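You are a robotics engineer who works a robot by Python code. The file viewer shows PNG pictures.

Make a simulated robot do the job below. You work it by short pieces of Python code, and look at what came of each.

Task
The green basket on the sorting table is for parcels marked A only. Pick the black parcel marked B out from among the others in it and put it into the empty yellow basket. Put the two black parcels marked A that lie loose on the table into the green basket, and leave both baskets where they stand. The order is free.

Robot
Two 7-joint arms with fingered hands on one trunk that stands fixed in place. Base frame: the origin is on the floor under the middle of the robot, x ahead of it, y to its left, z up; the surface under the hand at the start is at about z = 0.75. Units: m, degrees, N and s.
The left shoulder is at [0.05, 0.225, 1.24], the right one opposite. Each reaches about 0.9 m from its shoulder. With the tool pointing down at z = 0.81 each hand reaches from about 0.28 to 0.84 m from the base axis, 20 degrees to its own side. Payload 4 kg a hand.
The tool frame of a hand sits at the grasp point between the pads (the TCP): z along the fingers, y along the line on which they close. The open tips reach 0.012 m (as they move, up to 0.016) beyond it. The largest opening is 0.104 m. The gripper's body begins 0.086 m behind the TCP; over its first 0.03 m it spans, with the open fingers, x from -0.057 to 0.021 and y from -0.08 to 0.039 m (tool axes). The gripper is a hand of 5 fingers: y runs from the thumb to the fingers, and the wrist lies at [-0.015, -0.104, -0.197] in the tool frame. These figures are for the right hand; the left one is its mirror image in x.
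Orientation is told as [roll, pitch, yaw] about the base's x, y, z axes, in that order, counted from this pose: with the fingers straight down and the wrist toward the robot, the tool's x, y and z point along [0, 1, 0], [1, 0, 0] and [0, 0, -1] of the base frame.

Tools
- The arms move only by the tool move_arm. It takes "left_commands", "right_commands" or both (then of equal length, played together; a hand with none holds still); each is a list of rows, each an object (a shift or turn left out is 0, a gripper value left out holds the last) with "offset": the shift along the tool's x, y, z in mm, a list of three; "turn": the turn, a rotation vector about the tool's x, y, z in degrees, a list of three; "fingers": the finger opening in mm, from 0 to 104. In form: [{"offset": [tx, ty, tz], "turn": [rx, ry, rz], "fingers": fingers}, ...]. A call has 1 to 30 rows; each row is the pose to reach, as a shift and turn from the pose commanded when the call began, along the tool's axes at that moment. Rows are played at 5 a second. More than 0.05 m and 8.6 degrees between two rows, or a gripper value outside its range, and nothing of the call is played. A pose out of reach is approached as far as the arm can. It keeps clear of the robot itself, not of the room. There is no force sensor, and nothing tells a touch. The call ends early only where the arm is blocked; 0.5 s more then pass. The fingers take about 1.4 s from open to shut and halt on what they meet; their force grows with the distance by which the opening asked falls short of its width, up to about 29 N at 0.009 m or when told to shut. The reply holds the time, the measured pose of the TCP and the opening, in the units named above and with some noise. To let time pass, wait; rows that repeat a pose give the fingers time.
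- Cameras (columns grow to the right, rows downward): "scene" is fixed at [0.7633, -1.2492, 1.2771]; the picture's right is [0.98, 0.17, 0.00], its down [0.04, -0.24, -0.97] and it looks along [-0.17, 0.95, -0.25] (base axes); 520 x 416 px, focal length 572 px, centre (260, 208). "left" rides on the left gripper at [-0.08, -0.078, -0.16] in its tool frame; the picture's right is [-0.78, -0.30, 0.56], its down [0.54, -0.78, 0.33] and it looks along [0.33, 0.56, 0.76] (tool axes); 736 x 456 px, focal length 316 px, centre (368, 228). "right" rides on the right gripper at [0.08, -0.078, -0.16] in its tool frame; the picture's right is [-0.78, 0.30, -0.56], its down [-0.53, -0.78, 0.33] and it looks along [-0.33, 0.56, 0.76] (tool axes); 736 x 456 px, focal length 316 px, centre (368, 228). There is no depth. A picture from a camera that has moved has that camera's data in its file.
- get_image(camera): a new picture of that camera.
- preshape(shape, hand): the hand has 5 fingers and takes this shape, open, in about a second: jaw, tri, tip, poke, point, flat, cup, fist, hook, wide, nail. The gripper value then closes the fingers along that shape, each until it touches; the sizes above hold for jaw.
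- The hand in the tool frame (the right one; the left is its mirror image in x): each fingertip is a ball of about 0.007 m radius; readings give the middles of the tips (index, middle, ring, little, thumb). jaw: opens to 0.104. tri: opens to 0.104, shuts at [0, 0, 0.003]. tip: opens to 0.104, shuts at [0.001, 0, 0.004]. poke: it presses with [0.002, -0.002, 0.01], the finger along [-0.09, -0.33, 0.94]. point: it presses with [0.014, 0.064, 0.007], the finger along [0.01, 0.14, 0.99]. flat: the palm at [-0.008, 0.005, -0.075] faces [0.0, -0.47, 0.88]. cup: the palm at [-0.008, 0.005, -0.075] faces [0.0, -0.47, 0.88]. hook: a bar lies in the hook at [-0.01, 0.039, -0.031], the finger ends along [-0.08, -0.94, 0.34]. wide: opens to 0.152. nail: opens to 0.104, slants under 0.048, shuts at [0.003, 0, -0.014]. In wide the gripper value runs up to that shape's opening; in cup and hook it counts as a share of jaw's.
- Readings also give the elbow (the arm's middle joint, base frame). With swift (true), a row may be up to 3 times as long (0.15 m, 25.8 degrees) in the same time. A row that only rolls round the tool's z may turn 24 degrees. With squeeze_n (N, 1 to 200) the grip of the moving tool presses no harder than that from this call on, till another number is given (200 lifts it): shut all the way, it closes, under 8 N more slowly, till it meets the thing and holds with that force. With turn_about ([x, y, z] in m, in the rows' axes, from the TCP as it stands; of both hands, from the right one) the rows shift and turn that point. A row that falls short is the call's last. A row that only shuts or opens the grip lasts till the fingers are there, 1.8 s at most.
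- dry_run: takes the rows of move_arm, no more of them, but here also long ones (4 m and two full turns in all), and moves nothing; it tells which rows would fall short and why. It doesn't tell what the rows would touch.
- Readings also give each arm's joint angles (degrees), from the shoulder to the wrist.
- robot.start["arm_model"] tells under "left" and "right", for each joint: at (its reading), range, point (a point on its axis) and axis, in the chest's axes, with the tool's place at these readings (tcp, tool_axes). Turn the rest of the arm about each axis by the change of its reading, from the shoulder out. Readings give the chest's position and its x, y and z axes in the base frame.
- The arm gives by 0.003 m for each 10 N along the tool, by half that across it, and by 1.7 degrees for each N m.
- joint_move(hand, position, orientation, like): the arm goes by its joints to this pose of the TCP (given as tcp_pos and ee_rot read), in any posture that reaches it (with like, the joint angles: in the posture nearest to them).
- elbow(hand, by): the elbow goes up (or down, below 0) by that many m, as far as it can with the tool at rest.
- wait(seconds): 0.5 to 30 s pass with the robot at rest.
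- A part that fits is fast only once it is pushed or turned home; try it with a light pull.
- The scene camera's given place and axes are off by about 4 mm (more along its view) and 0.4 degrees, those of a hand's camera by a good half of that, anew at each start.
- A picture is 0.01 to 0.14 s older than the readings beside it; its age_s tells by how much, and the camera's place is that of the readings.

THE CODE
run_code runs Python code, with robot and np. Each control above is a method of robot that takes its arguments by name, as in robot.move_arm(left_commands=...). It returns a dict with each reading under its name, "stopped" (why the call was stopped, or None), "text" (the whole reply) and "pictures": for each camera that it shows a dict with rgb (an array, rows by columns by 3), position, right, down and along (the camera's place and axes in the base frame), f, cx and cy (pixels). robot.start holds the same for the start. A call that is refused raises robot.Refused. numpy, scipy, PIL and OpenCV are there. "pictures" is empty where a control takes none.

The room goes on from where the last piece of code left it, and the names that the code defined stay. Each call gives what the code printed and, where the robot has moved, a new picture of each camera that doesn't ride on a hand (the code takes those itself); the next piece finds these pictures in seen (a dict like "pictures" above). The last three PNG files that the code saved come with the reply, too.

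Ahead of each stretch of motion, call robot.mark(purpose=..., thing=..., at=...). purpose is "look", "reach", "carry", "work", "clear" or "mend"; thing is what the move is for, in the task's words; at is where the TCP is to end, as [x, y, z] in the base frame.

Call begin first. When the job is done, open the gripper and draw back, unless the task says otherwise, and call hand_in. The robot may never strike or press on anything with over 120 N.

Request:
begin()

```text
The code runs in /workdir/runs/start0.
time_s: 0.0
left_tcp_pos: [0.463, 0.3869, 1.1375]
left_ee_rot: [0.0, 0.0, 21.7]
left_gripper_width: 0.1033
left_shape: jaw
left_fingertips: [[-0.0063, 0.0584, 0.003], [0.0109, 0.0595, 0.0037], [0.0275, 0.0596, 0.0004], [0.0429, 0.0568, -0.0193], [0.0005, -0.0596, 0.0022]]
left_joint angles: [-13.8, 107.0, 23.0, 124.5, 74.5, -71.1, 67.7]
left_elbow: [0.0926, 0.5609, 1.3422]
right_tcp_pos: [0.553, 0.0009, 1.08]
right_ee_rot: [0.0, 0.0, 21.6]
right_gripper_width: 0.1037
right_shape: jaw
right_fingertips: [[0.0055, 0.058, 0.0031], [-0.0108, 0.0591, 0.004], [-0.0272, 0.0585, 0.0006], [-0.0432, 0.0573, -0.0191], [-0.0003, -0.0585, 0.0016]]
right_joint angles: [68.3, 20.2, -57.1, 104.6, 45.8, -93.3, 44.8]
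right_elbow: [0.3653, -0.3269, 1.1258]
chest position: [-0.0007, 0.0004, 1.24]
chest axes: [[1.0, 0.0, 0.0], [0.0, 1.0, 0.0], [0.0, 0.0, 1.0]]
at 0 s; pictures: scene
```

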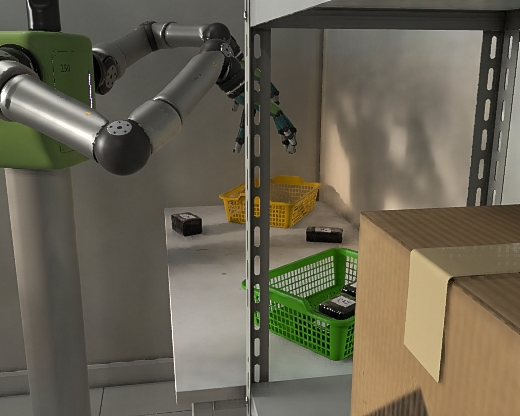

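```python
from PIL import Image
import json
print(robot.start.keys())
print(robot.start['arm_model'])
P={}
for c in ['scene','left','right']:
    r=robot.get_image(camera=c)
    p=r['pictures'][c]
    P[c]=p
    print(c,{k:v for k,v in p.items() if k!='rgb'})
    im=Image.fromarray(p['rgb'])
    im=im.resize((im.width*2,im.height*2),Image.LANCZOS)
    im.save(f'{c}0.png')
```

```text
dict_keys(['stopped', 'text', 'time_s', 'left_tcp_pos', 'left_ee_rot', 'left_gripper_width', 'left_shape', 'left_fingertips', 'left_joint angles', 'left_elbow', 'right_tcp_pos', 'right_ee_rot', 'right_gripper_width', 'right_shape', 'right_fingertips', 'right_joint angles', 'right_elbow', 'chest position', 'chest axes', 'pictures', 'arm_model'])
{'left': {'at': [-13.75, 107.0, 22.98, 124.49, 74.54, -71.1, 67.69], 'range': [[-66.0, 170.0], [-23.0, 147.0], [-147.0, 147.0], [2.0, 144.0], [-164.0, 164.0], [-115.0, 115.0], [-172.0, 172.0]], 'point': [[0.05, 0.155, 0.0], [0.05, 0.225, 0.0], [0.0573, 0.3254, 0.0298], [0.094, 0.5574, 0.1023], [0.1877, 0.5048, 0.1041], [0.3607, 0.3622, 0.0946], [0.3914, 0.3744, 0.0507]], 'axis': [[0.0, -1.0, 0.0], [0.9713, 0.0, -0.2378], [-0.0695, -0.9563, -0.2839], [0.1699, 0.2691, -0.948], [-0.7709, 0.6356, 0.0423], [-0.5464, -0.6257, -0.5567], [-0.5594, -0.2221, 0.7986]], 'slides': [False, False, False, False, False, False, False], 'tcp': [0.4633, 0.3868, -0.1026], 'tool_axes': [[-0.3692, 0.9294, -0.0002], [0.9294, 0.3692, 0.0001], [0.0001, -0.0001, -1.0]]}, 'right': {'at': [68.3, 20.21, -57.06, 104.62, 45.79, -93.31, 44.77], 'range': [[-66.0, 170.0], [-23.0, 147.0], [-147.0, 147.0], [2.0, 144.0], [-164.0, 164.0], [-115.0, 115.0], [-172.0, 172.0]], 'point': [[0.05, -0.155, 0.0], [0.05, -0.225, 0.0], [0.1416, -0.2613, -0.0364], [0.3646, -0.3302, -0.1135], [0.4087,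 -0.2432, -0.0683], [0.4614, -0.0526, 0.0378], [0.4922, -0.0404, -0.0061]], 'axis': [[0.0, -1.0, 0.0], [-0.3697, 0.0, -0.9291], [0.8719, -0.3455, -0.347], [0.1357, -0.5103, 0.8492], [0.2351, 0.8493, 0.4727], [0.7846, -0.4529, 0.4235], [0.5592, 0.2218, -0.7988]], 'slides': [False, False, False, False, False, False, False], 'tcp': [0.5529, -0.0002, -0.1595], 'tool_axes': [[-0.3683, 0.9297, 0.0002], [0.9297, 0.3683, -0.0003], [-0.0004, 0.0001, -1.0]]}}
scene {'position': array([ 0.7633, -1.2492,  1.2771]), 'right': array([0.9849, 0.1732, 0.    ]), 'down': array([ 0.0425, -0.2416, -0.9695]), 'along': array([-0.1679,  0.9548, -0.2453]), 'f': 571.5, 'cx': 260.0, 'cy': 208.0, 'age_s': 0.035}
left {'position': array([0.4215, 0.2834, 1.2969]), 'right': array([ 0.0108, -0.8303, -0.5573]), 'down': array([-0.919 ,  0.2114, -0.3327]), 'along': array([ 0.394 ,  0.5158, -0.7607]), 'f': 316.2, 'cx': 368.0, 'cy': 228.0, 'age_s': 0.04}
right {'position': array([0.4513, 0.0469, 1.2398]), 'right': array([ 0.5624, -0.6114,  0.5568]), 'down': array([-0.5251, -0.7842, -0.3306]), 'along': array([ 0.6387, -0.1064, -0.7621]), 'f': 316.2, 'cx': 368.0, 'cy': 228.0, 'age_s': 0.048}
at 0 s; pictures: scene0.png, left0.png, right0.png
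```

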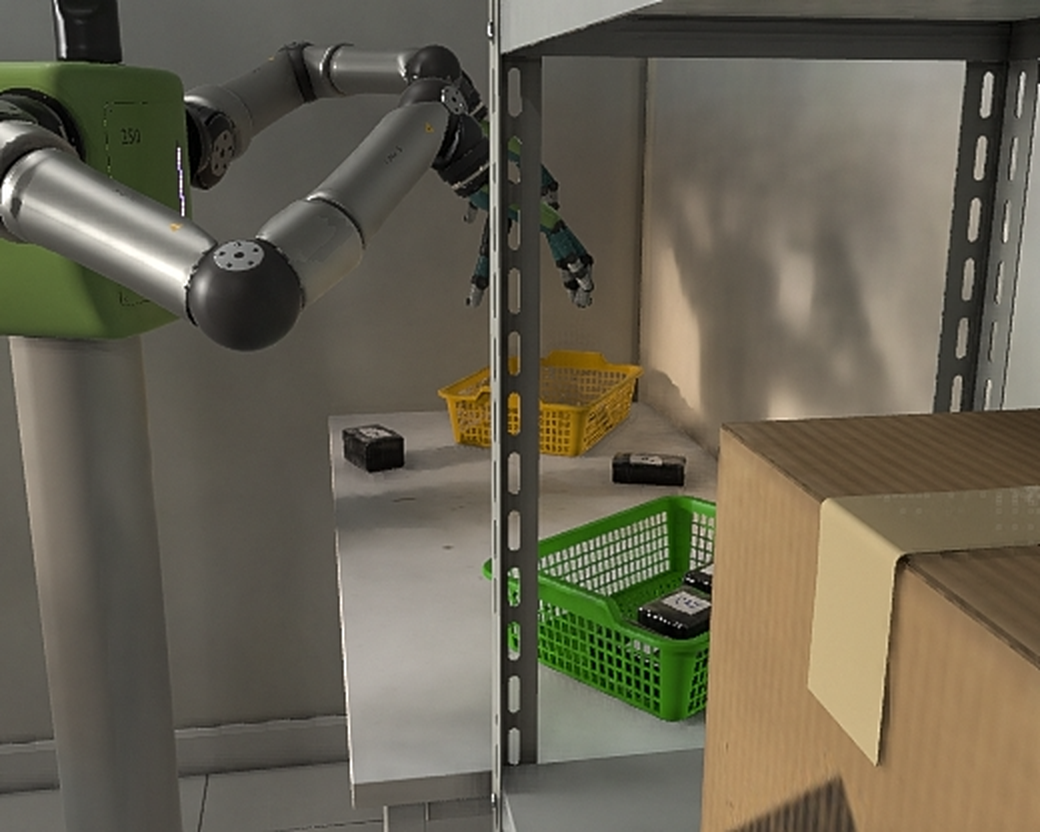

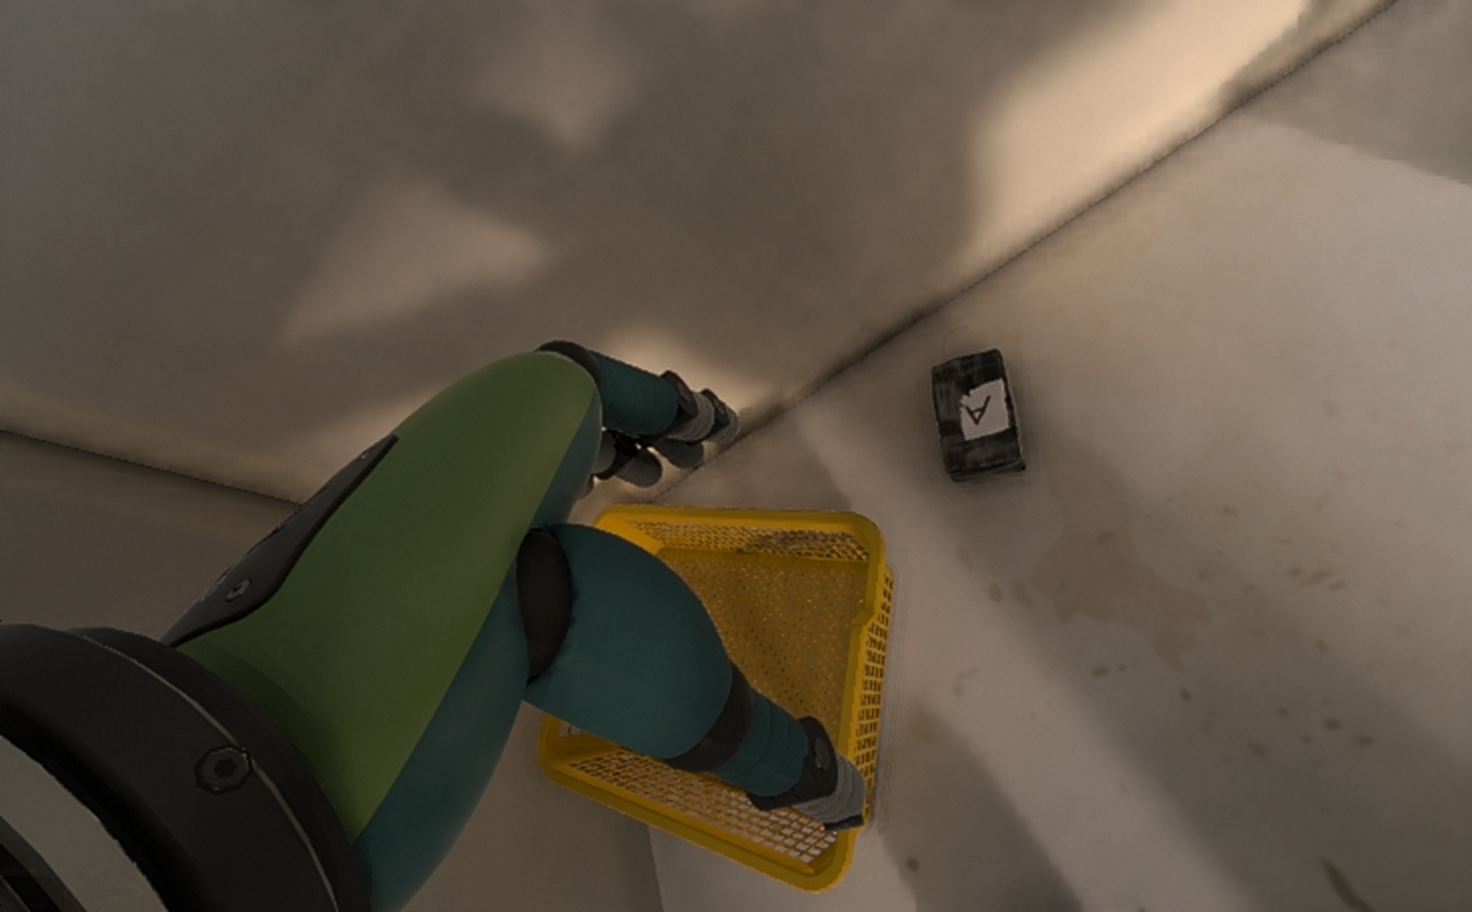

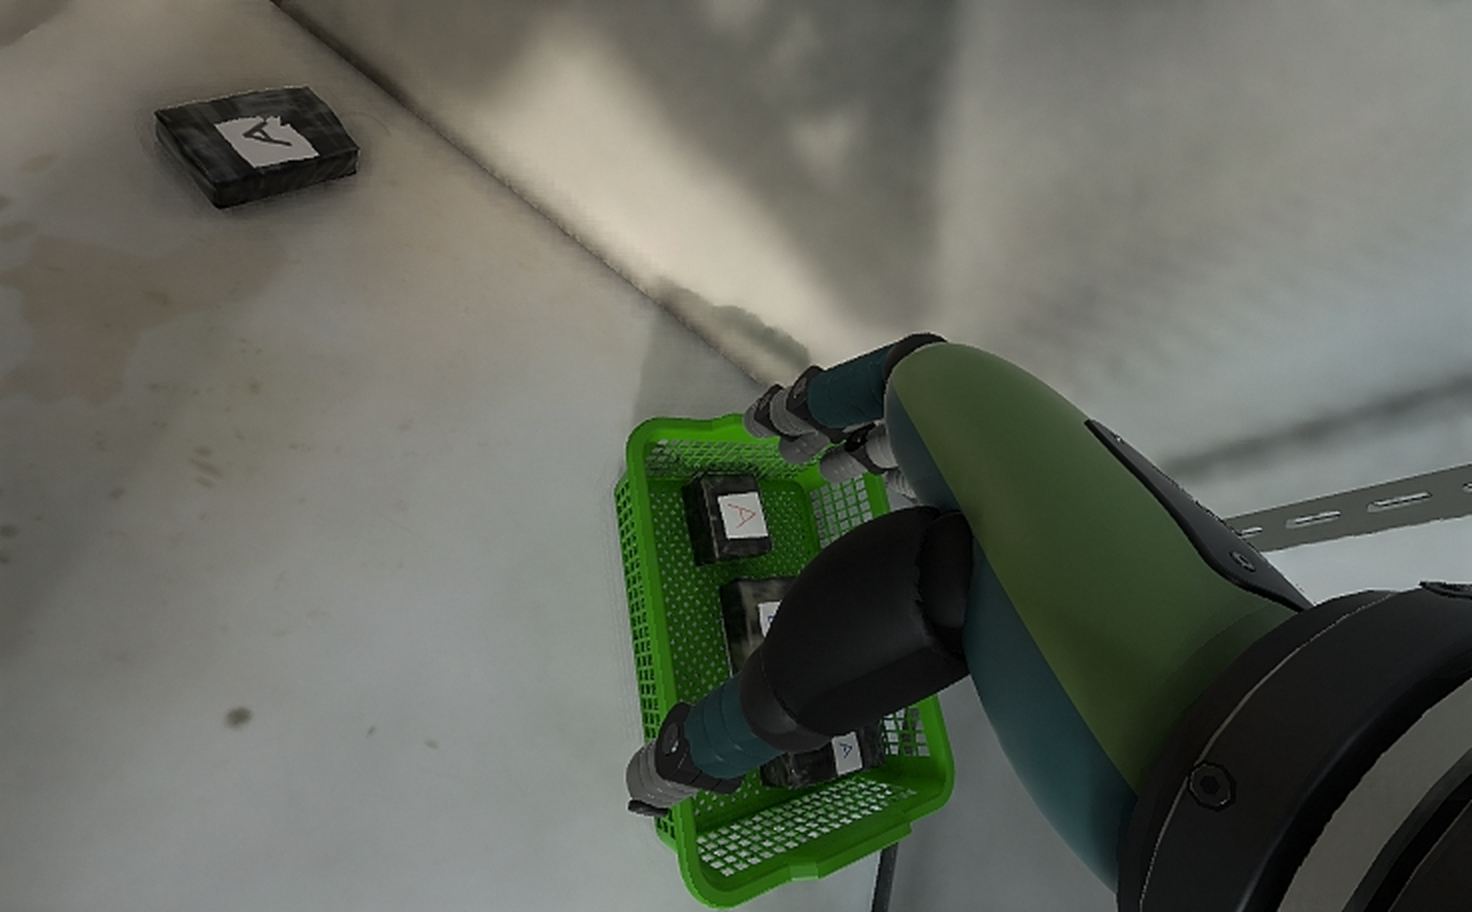

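```python
from PIL import ImageDraw
from scipy.spatial.transform import Rotation as Rot
def ray(p,u,v):
    d=p['along']+p['right']*(u-p['cx'])/p['f']+p['down']*(v-p['cy'])/p['f']
    return d/np.linalg.norm(d)
def hit(p,u,v,z):
    d=ray(p,u,v); t=(z-p['position'][2])/d[2]
    return p['position']+t*d
def proj(p,X):
    d=np.array(X,float)-p['position']
    a=d@p['along']
    return np.array([p['cx']+p['f']*(d@p['right'])/a,p['cy']+p['f']*(d@p['down'])/a])
def tri(obs):
    A=np.zeros((3,3));b=np.zeros(3)
    for p,u,v in obs:
        d=ray(p,u,v);M=np.eye(3)-np.outer(d,d);A+=M;b+=M@p['position']
    X=np.linalg.solve(A,b)
    return X,[np.round(proj(p,X)-[u,v],1) for p,u,v in obs]
def crop(p,box,s,name,gam=1.0,grid=10):
    a=(255*(p['rgb']/255.)**gam).astype(np.uint8)
    im=Image.fromarray(a).crop(box)
    im=im.resize((im.width*s,im.height*s),Image.BICUBIC)
    d=ImageDraw.Draw(im)
    if grid:
        for x in range((box[0]//grid+1)*grid,box[2],grid):
            d.line([((x-box[0])*s,0),((x-box[0])*s,6)],fill=(255,0,0)); d.text(((x-box[0])*s-8,8),str(x),fill=(255,0,0))
        for y in range((box[1]//grid+1)*grid,box[3],grid):
            d.line([(0,(y-box[1])*s),(6,(y-box[1])*s)],fill=(255,0,0)); d.text((8,(y-box[1])*s-5),str(y),fill=(255,0,0))
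    im.save(name)
    return im
crop(P['scene'],(160,165,360,265),7,'a.png',0.7)
crop(P['scene'],(230,235,370,375),7,'b.png',0.7)
crop(P['right'],(290,190,500,456),4,'c.png',0.7)
```

```text
at 0 s; pictures: a.png, b.png, c.png
```

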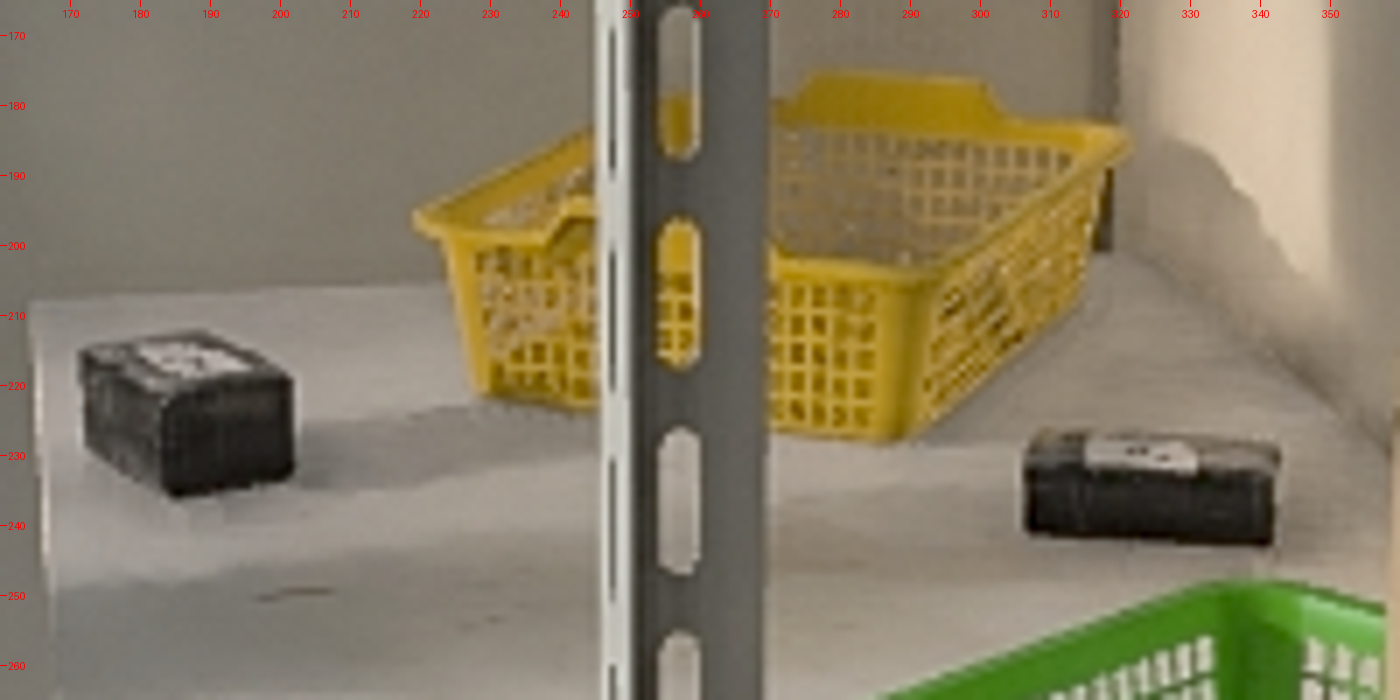

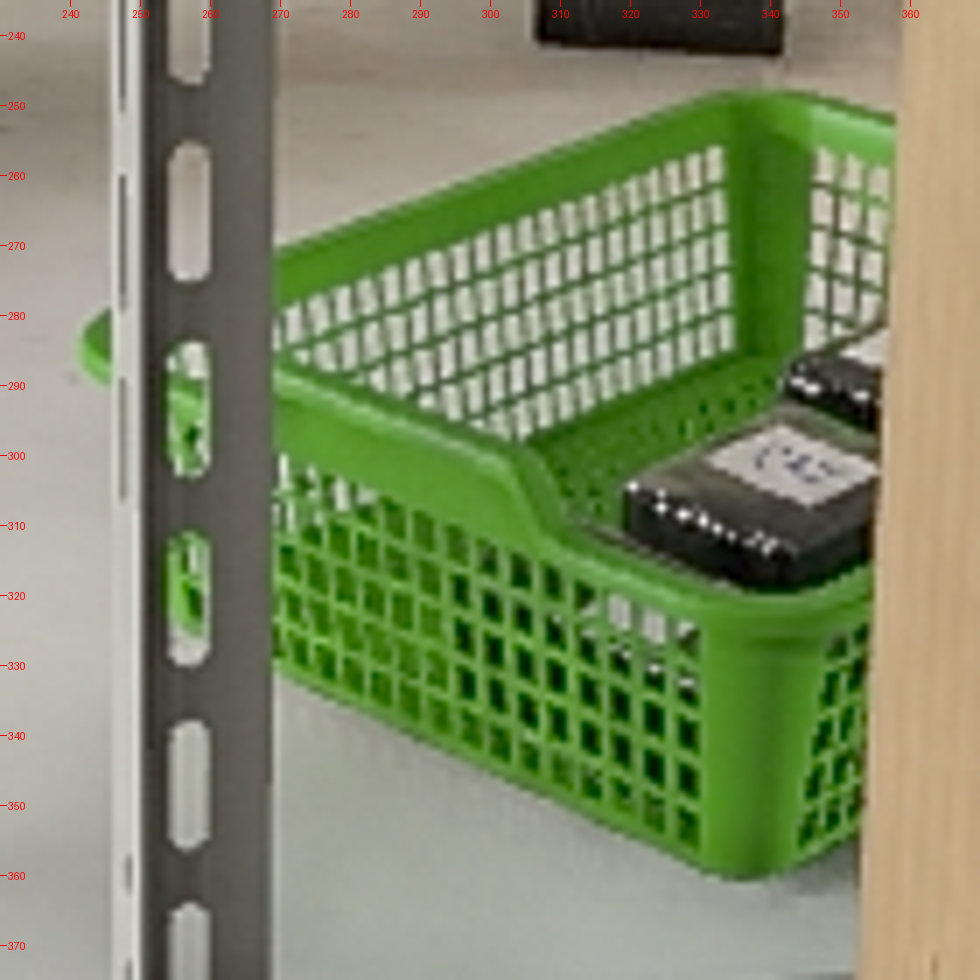

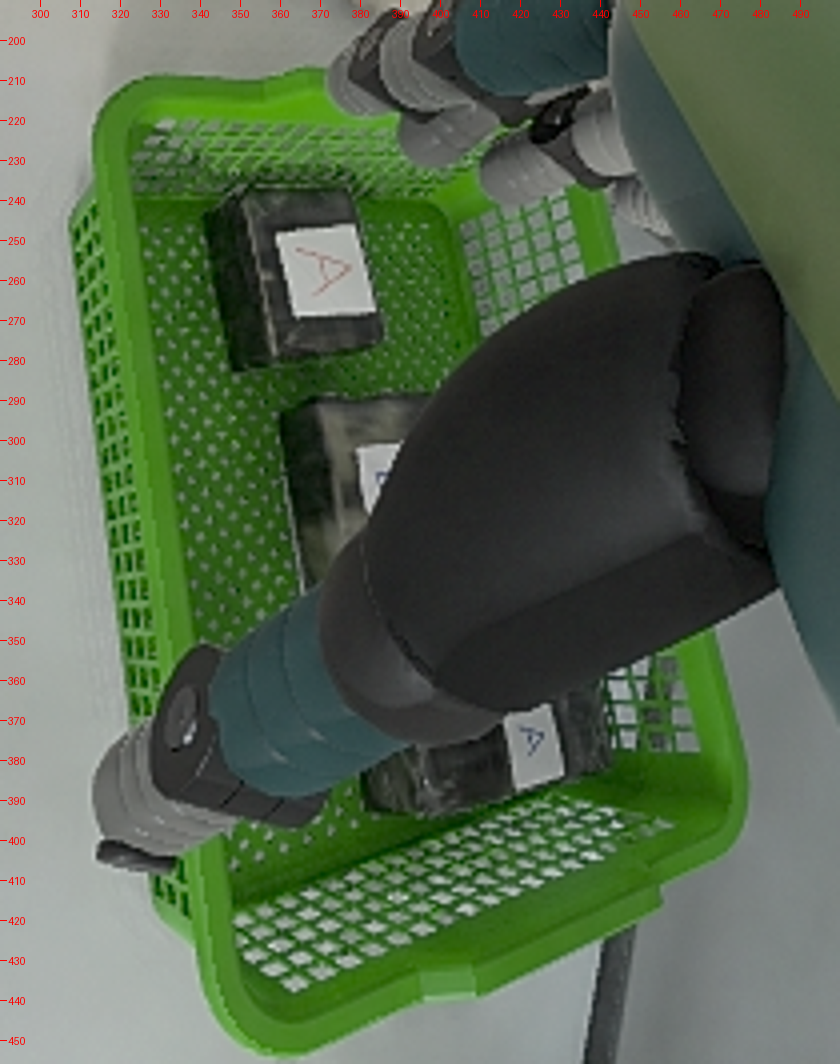

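```python
crop(P['left'],(440,160,540,260),9,'a.png',0.6)
crop(P['right'],(65,30,195,115),9,'b.png',0.6)
crop(P['left'],(255,235,465,456),4,'c.png',0.7)
```

```text
at 0 s; pictures: a.png, b.png, c.png
```

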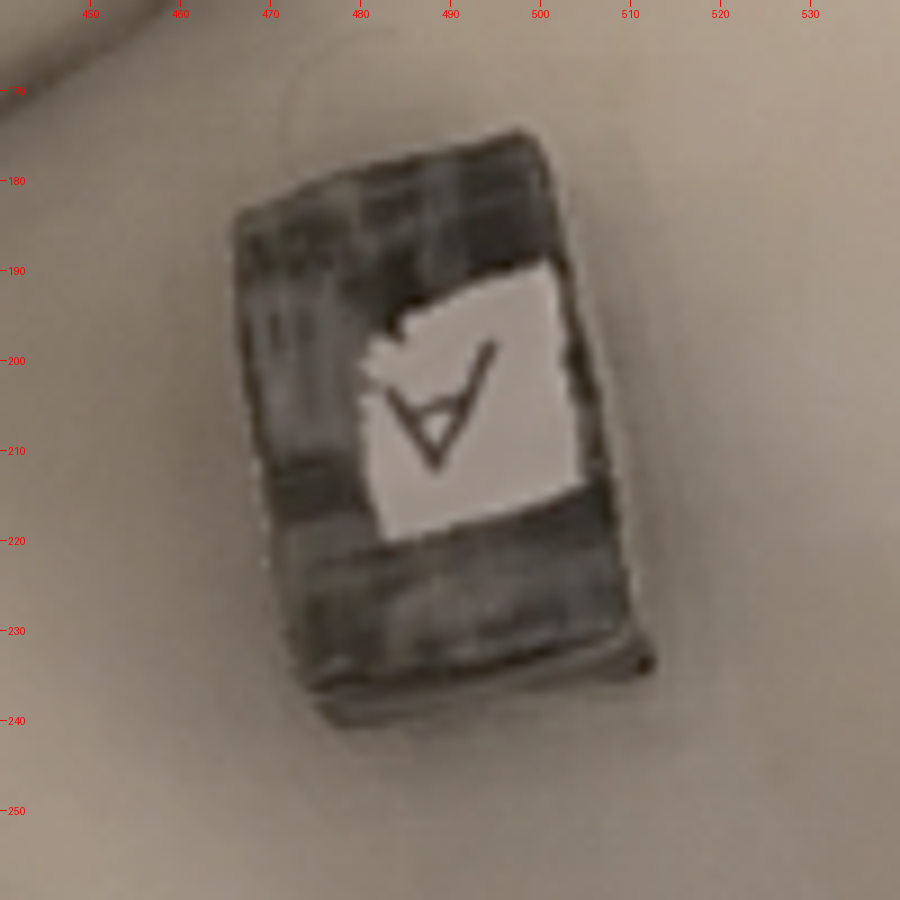

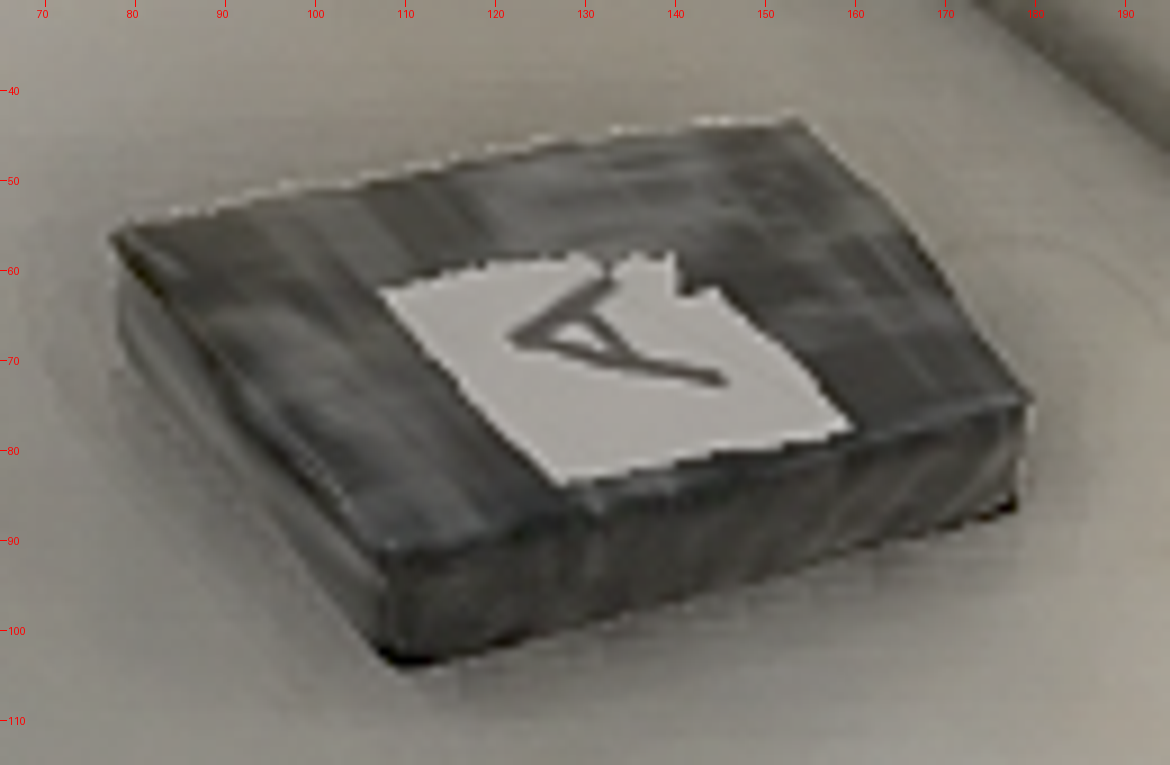

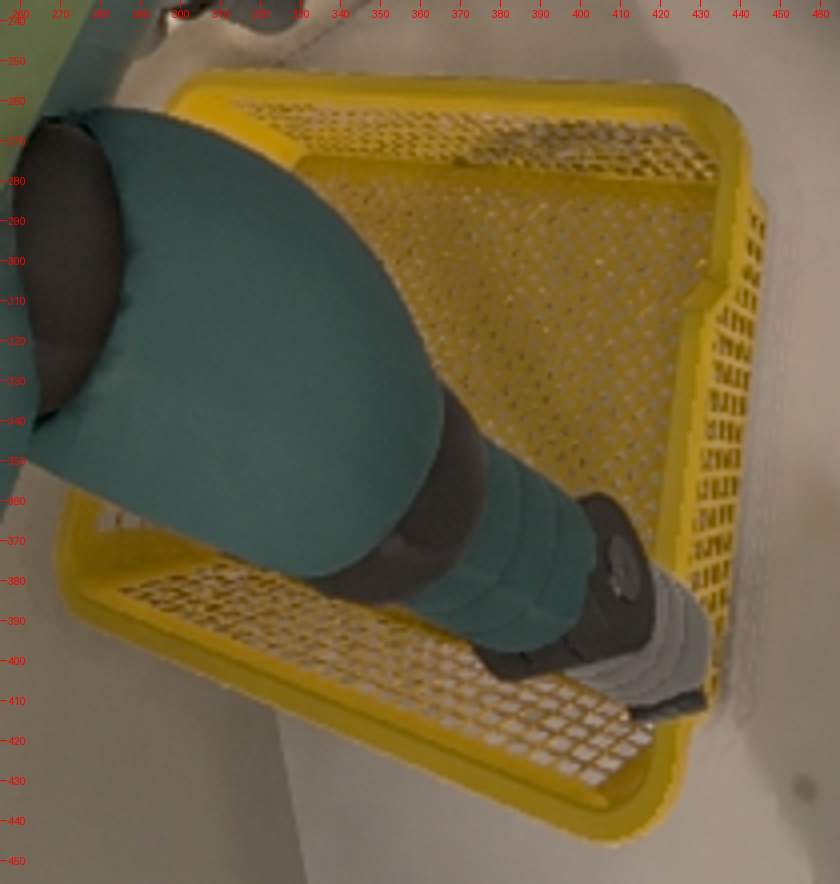

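```python
np.set_printoptions(precision=4,suppress=True)
L,R,S=P['left'],P['right'],P['scene']
print('apex',tri([(L,488.3,212),(R,122,67.5)]))
print('lab1',tri([(L,483,220),(R,107,62)]))
print('lab2',tri([(L,505,213.5),(R,127.5,84)]))
print('lab3',tri([(L,501,189),(R,159.5,77.5)]))
print('c near-left',tri([(L,474,237),(R,77,56)]))
print('c near-right',tri([(L,510,230),(R,108,92)]))
print('c far-right',tri([(L,499,174.5),(R,179.5,74.5)]))
print('c far-left',tri([(L,466,183.5),(R,153.5,43)]))
print('bottom near right',tri([(L,512.5,234),(R,109,104),(S,306.5,241)]))
print('bottom far right',tri([(R,178,86.5),(S,342,243)]))
for n,uv in dict(a=(172,229),b=(185,236),c=(202,233)).items(): print('A2 bottom',n,hit(S,*uv,0.75))
for z in (0.79,0.795,0.80):
  for n,uv in dict(a=(171,215.5),b=(184,221.5),c=(202,219),d=(189,212.3)).items(): print('A2 top',z,n,hit(S,*uv,z))
print('table edge',hit(S,164,208,.75),hit(S,176,392,.75),hit(S,246,386,.75),hit(S,317,201,.75))
print('yellow bottom',hit(S,228,221.5,.75),hit(S,288,228.5,.75),hit(S,314,207,.75))
print('yellow rim', tri([(L,408,445),(S,219,196)]), tri([(L,437,260),(S,291,203.5)]),tri([(L,299,255),(S,321,184)]))
print('green rim', tri([(R,317,213),(S,338,248)]), tri([(R,353,452),(S,242,284)]),tri([(R,474,398),(S,339,321)]))
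print('green bottom',hit(S,336,361,.75))
print('wall',hit(R,137,0,.75),hit(R,370,187,.75),hit(L,698,0,.75),hit(L,400,200,.75))
```

```text
apex (array([0.6572, 0.3839, 0.7888]), [array([0.1, 0.3]), array([ 0.3, -0.2])])
lab1 (array([0.6443, 0.3938, 0.791 ]), [array([0. , 0.2]), array([ 0.1, -0.1])])
lab2 (array([0.6478, 0.3587, 0.7892]), [array([0.1, 0.3]), array([ 0.3, -0.2])])
lab3 (array([0.6928, 0.3581, 0.7889]), [array([0.2, 0.6]), array([ 0.6, -0.4])])
c near-left (array([0.6202, 0.4136, 0.7851]), [array([-0., -0.]), array([-0.1,  0. ])])
c near-right (array([0.6205, 0.3563, 0.7851]), [array([-0.1, -0.2]), array([-0.3,  0.2])])
c far-right (array([0.7235, 0.3577, 0.7859]), [array([0.1, 0.3]), array([ 0.3, -0.2])])
c far-left (array([0.7232, 0.4149, 0.7865]), [array([0.2, 0.7]), array([ 0.7, -0.4])])
bottom near right (array([0.6188, 0.354 , 0.7693]), [array([ 1.2, -0.4]), array([-0.7, -2.6]), array([-0.4,  0.6])])
bottom far right (array([0.7208, 0.3524, 0.7692]), [array([ 1.4, -1.6]), array([-1. ,  0.7])])
A2 bottom a [0.1666 0.4756 0.75  ]
A2 bottom b [0.2321 0.4074 0.75  ]
A2 bottom c [0.276  0.4485 0.75  ]
A2 top 0.79 a [0.1578 0.4964 0.79  ]
A2 top 0.79 b [0.2223 0.4327 0.79  ]
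A2 top 0.79 c [0.2705 0.4717 0.79  ]
A2 top 0.79 d [0.2042 0.547  0.79  ]
A2 top 0.795 a [0.1641 0.4785 0.795 ]
A2 top 0.795 b [0.2279 0.4154 0.795 ]
A2 top 0.795 c [0.2756 0.4541 0.795 ]
A2 top 0.795 d [0.2099 0.5286 0.795 ]
A2 top 0.8 a [0.1703 0.4605 0.8   ]
A2 top 0.8 b [0.2334 0.3982 0.8   ]
A2 top 0.8 c [0.2806 0.4364 0.8   ]
A2 top 0.8 d [0.2157 0.5101 0.8   ]
table edge [0.047 0.74  0.75 ] [ 0.4806 -0.444   0.75  ] [ 0.5911 -0.4061  0.75  ] [0.6048 0.9525 0.75  ]
yellow bottom [0.3269 0.597  0.75  ] [0.541  0.5474 0.75  ] [0.6012 0.8531 0.75  ]
yellow rim (array([0.3211, 0.5128, 0.8586]), [array([0.4, 2.8]), array([0.9, 0.1])]) (array([0.5636, 0.4524, 0.8596]), [array([0.7, 1.7]), array([ 0.8, -0.3])]) (array([0.6297, 0.7547, 0.8588]), [array([-0.6, -1. ]), array([-0.6,  0.4])])
green rim (array([0.7205, 0.061 , 0.8495]), [array([ 0.6, -0.8]), array([-0.5,  0.4])]) (array([ 0.5424, -0.196 ,  0.8476]), [array([-0.4,  0.9]), array([ 0.5, -0. ])]) (array([ 0.7383, -0.3357,  0.8471]), [array([ 0.8, -1.3]), array([-1.3,  0.6])])
green bottom [ 0.7366 -0.2958  0.75  ]
wall [0.7705 0.5237 0.75  ] [0.9374 0.041  0.75  ] [0.9513 0.0338 0.75  ] [0.7523 0.5702 0.75  ]
at 0 s; pictures: none, as the robot has not moved
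```

```python
import cv2
print(tri([(R,118.5,358.5),(S,224,273.7)]))
def ortho(p,z,x0,x1,y0,y1,res=0.001,gam=0.7):
    xs=np.arange(x1,x0,-res); ys=np.arange(y1,y0,-res)
    X,Y=np.meshgrid(xs,ys,indexing='ij')
    D=np.stack([X,Y,np.full_like(X,z)],-1)-p['position']
    a=D@p['along']; a[a<1e-3]=1e-3
    u=p['cx']+p['f']*(D@p['right'])/a-0.5; v=p['cy']+p['f']*(D@p['down'])/a-0.5
    im=cv2.remap(p['rgb'],u.astype(np.float32),v.astype(np.float32),cv2.INTER_CUBIC)
    im=(255*(im/255.)**gam).astype(np.uint8)
    im=Image.fromarray(im); d=ImageDraw.Draw(im)
    st=0.05 if res>0.0006 else 0.02
    for x in np.arange(np.ceil(x0/st)*st,x1,st):
        r=(x1-x)/res; d.line([(0,r),(8,r)],fill=(255,0,0)); d.text((10,r-5),f'{x:.2f}',fill=(255,0,0))
        for y in np.arange(np.ceil(y0/st)*st,y1,st):
            c=(y1-y)/res; d.ellipse([c-1,r-1,c+1,r+1],fill=(255,0,0))
    for y in np.arange(np.ceil(y0/st)*st,y1,st):
        c=(y1-y)/res; d.line([(c,0),(c,8)],fill=(255,0,0)); d.text((c-12,10),f'{y:.2f}',fill=(255,0,0))
    return im
ortho(L,.755,0.1,1.0,-0.45,0.85).save('a.png')
ortho(R,.755,0.1,1.0,-0.45,0.85).save('b.png')
ortho(S,.755,0.1,1.0,-0.45,0.85).save('c.png')
```

```text
(array([0.442 , 0.0651, 0.7654]), [array([-1.2,  1.3]), array([ 0.6, -0. ])])
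at 0 s; pictures: a.png, b.png, c.png
```

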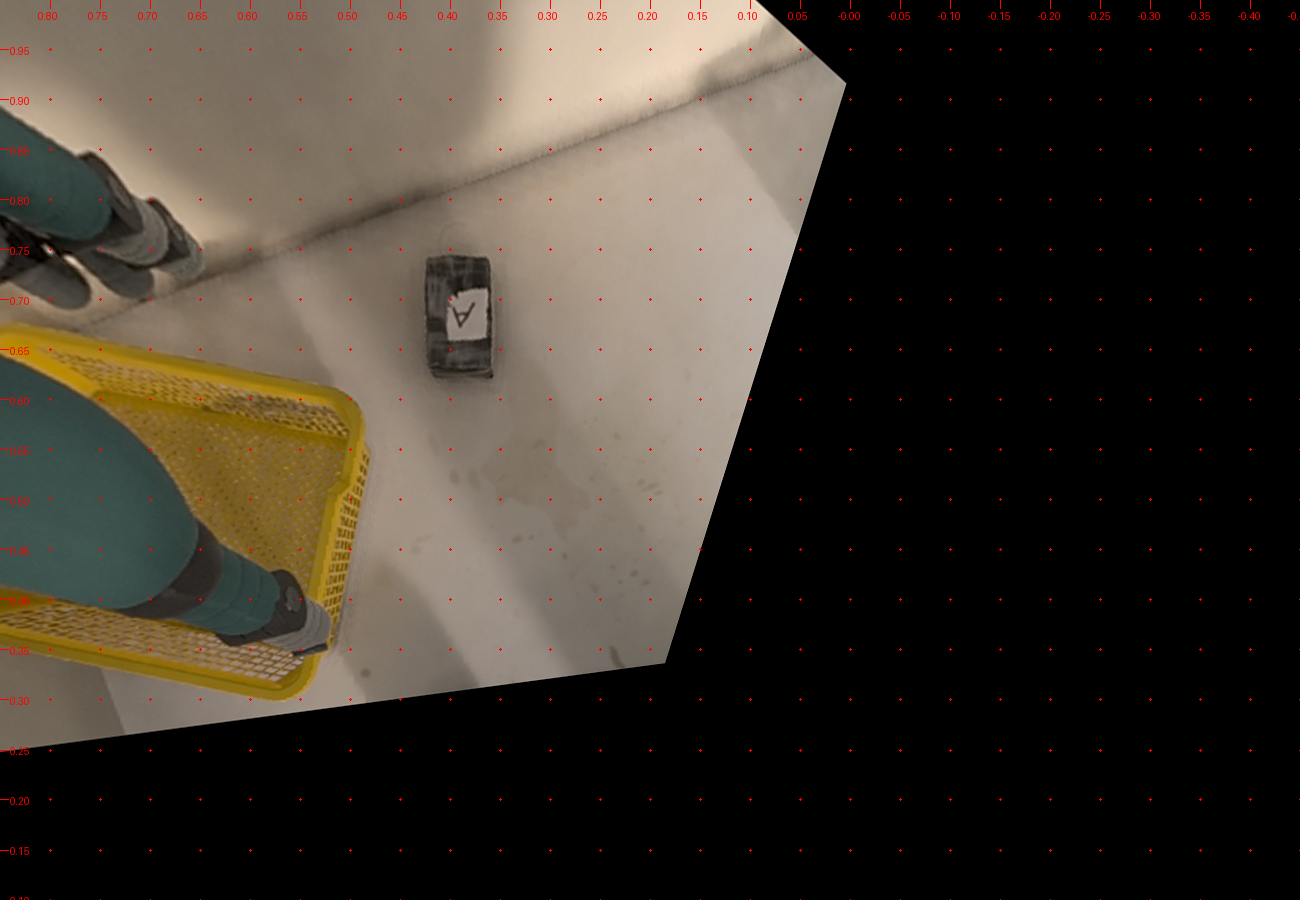

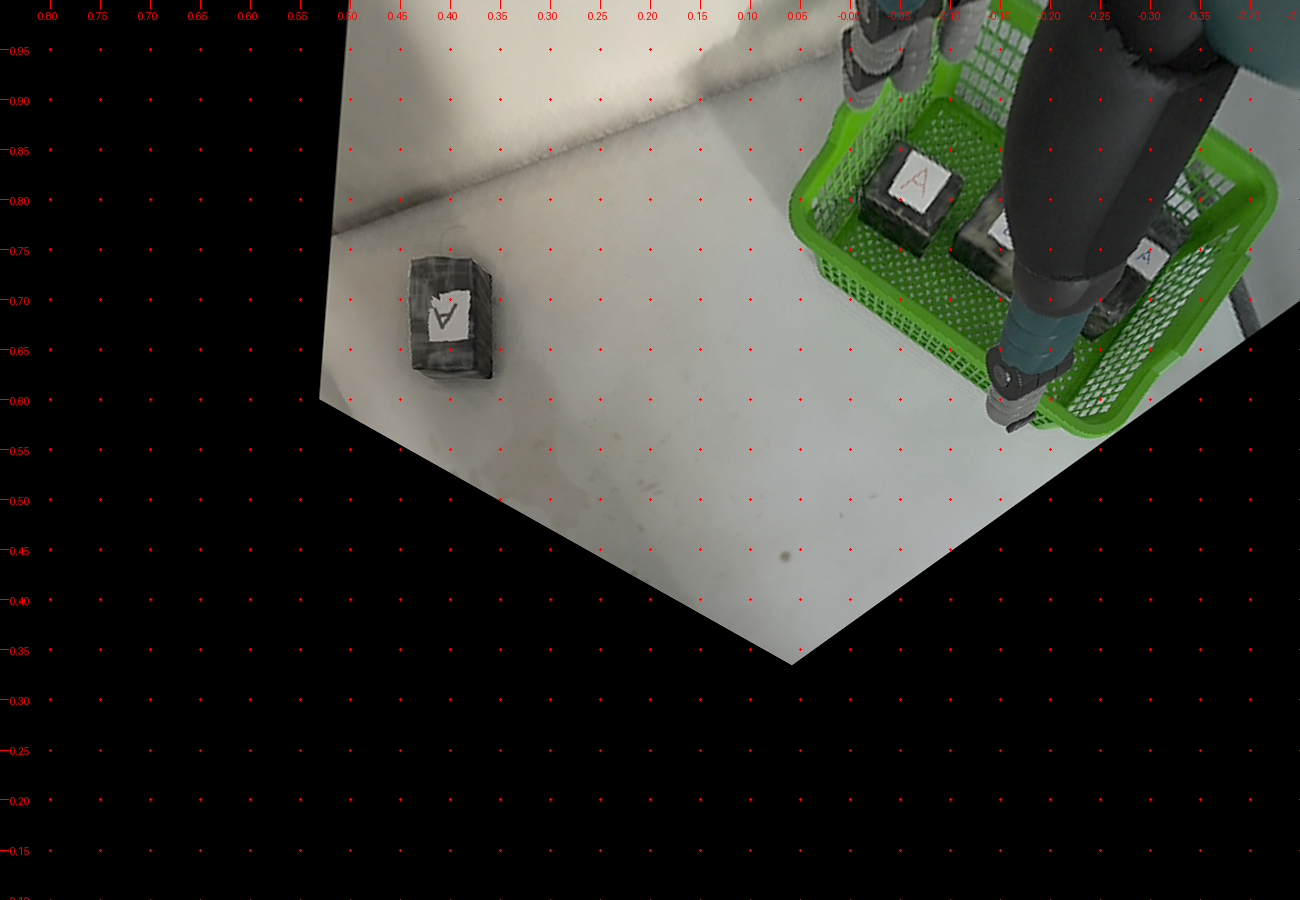

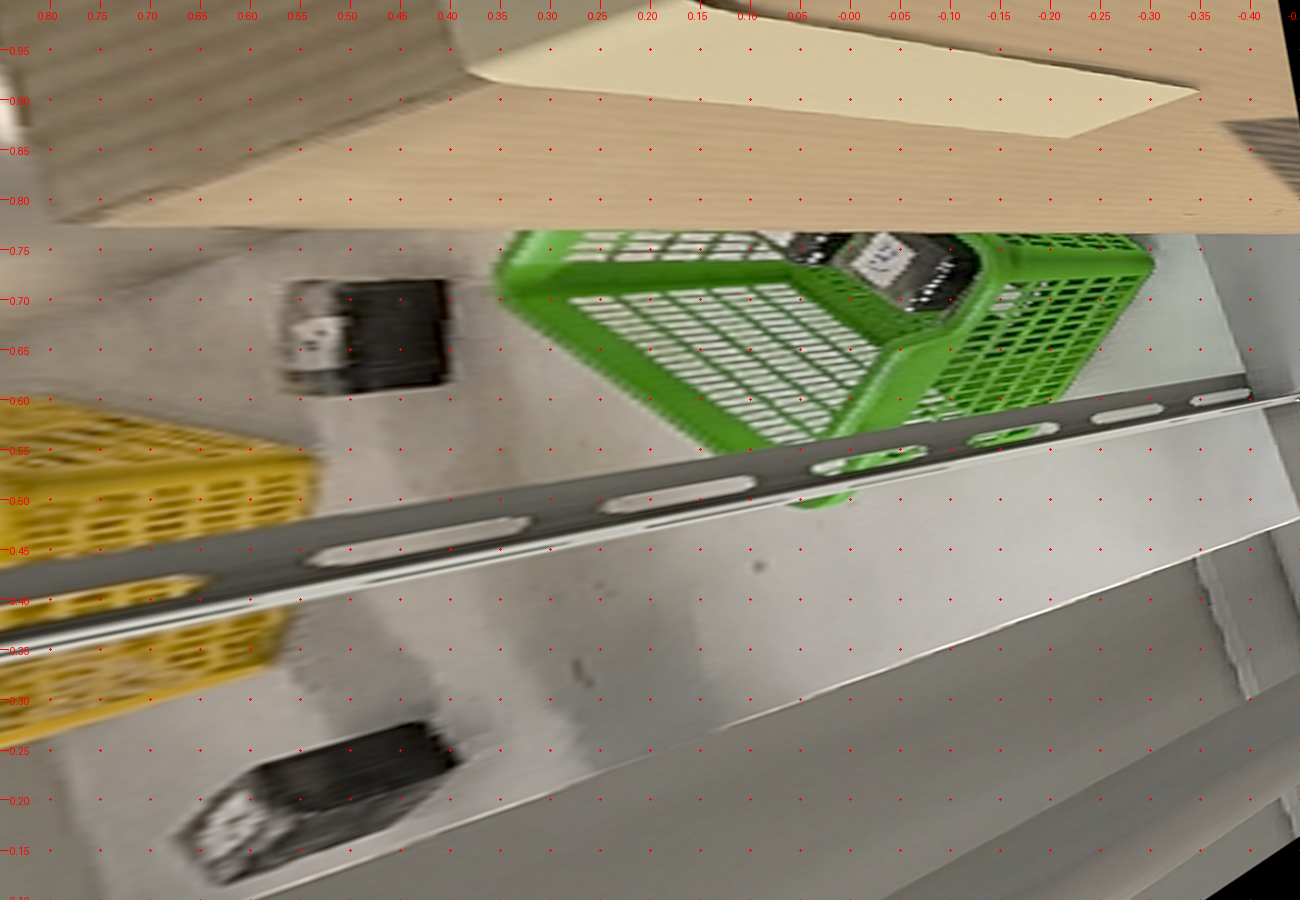

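```python
# several frames to average the grain
def avg(c,n=6):
    ps=[robot.get_image(camera=c)['pictures'][c] for _ in range(n)]
    p=dict(ps[0]); p['rgb']=np.mean([q['rgb'].astype(float) for q in ps],0).round().astype(np.uint8)
    for k in ('position','right','down','along'): p[k]=np.mean([q[k] for q in ps],0)
    return p
L,R,S=avg('left'),avg('right'),avg('scene')
def orthog(p,z,x0,x1,y0,y1,res=0.001):
    xs=np.arange(x1,x0,-res); ys=np.arange(y1,y0,-res)
    X,Y=np.meshgrid(xs,ys,indexing='ij')
    D=np.stack([X,Y,np.full_like(X,z)],-1)-p['position']
    a=D@p['along']
    u=p['cx']+p['f']*(D@p['right'])/a-0.5; v=p['cy']+p['f']*(D@p['down'])/a-0.5
    g=cv2.remap(p['rgb'].astype(np.float32).mean(2),u.astype(np.float32),v.astype(np.float32),cv2.INTER_CUBIC)
    return cv2.GaussianBlur(g,(0,0),1.5)-cv2.GaussianBlur(g,(0,0),8)
for z in np.arange(0.74,0.772,0.002):
    a=orthog(L,z,0.47,0.60,0.16,0.30);b=orthog(R,z,0.47,0.60,0.16,0.30)
    print(round(z,3),round(np.corrcoef(a.ravel(),b.ravel())[0,1],3))
crop(S,(160,200,215,245),18,'a.png',0.6,5)
crop(S,(300,270,365,335),14,'b.png',0.6,5)
crop(S,(220,100,310,165),12,'c.png',0.6,5)
```

```text
0.74 0.285
0.742 0.365
0.744 0.463
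0.746 0.574
0.748 0.689
0.75 0.799
0.752 0.89
0.754 0.952
0.756 0.971
0.758 0.932
0.76 0.821
0.762 0.662
0.764 0.493
0.766 0.346
0.768 0.231
0.77 0.146
0.772 0.084
at 0 s; pictures: a.png, b.png, c.png
```

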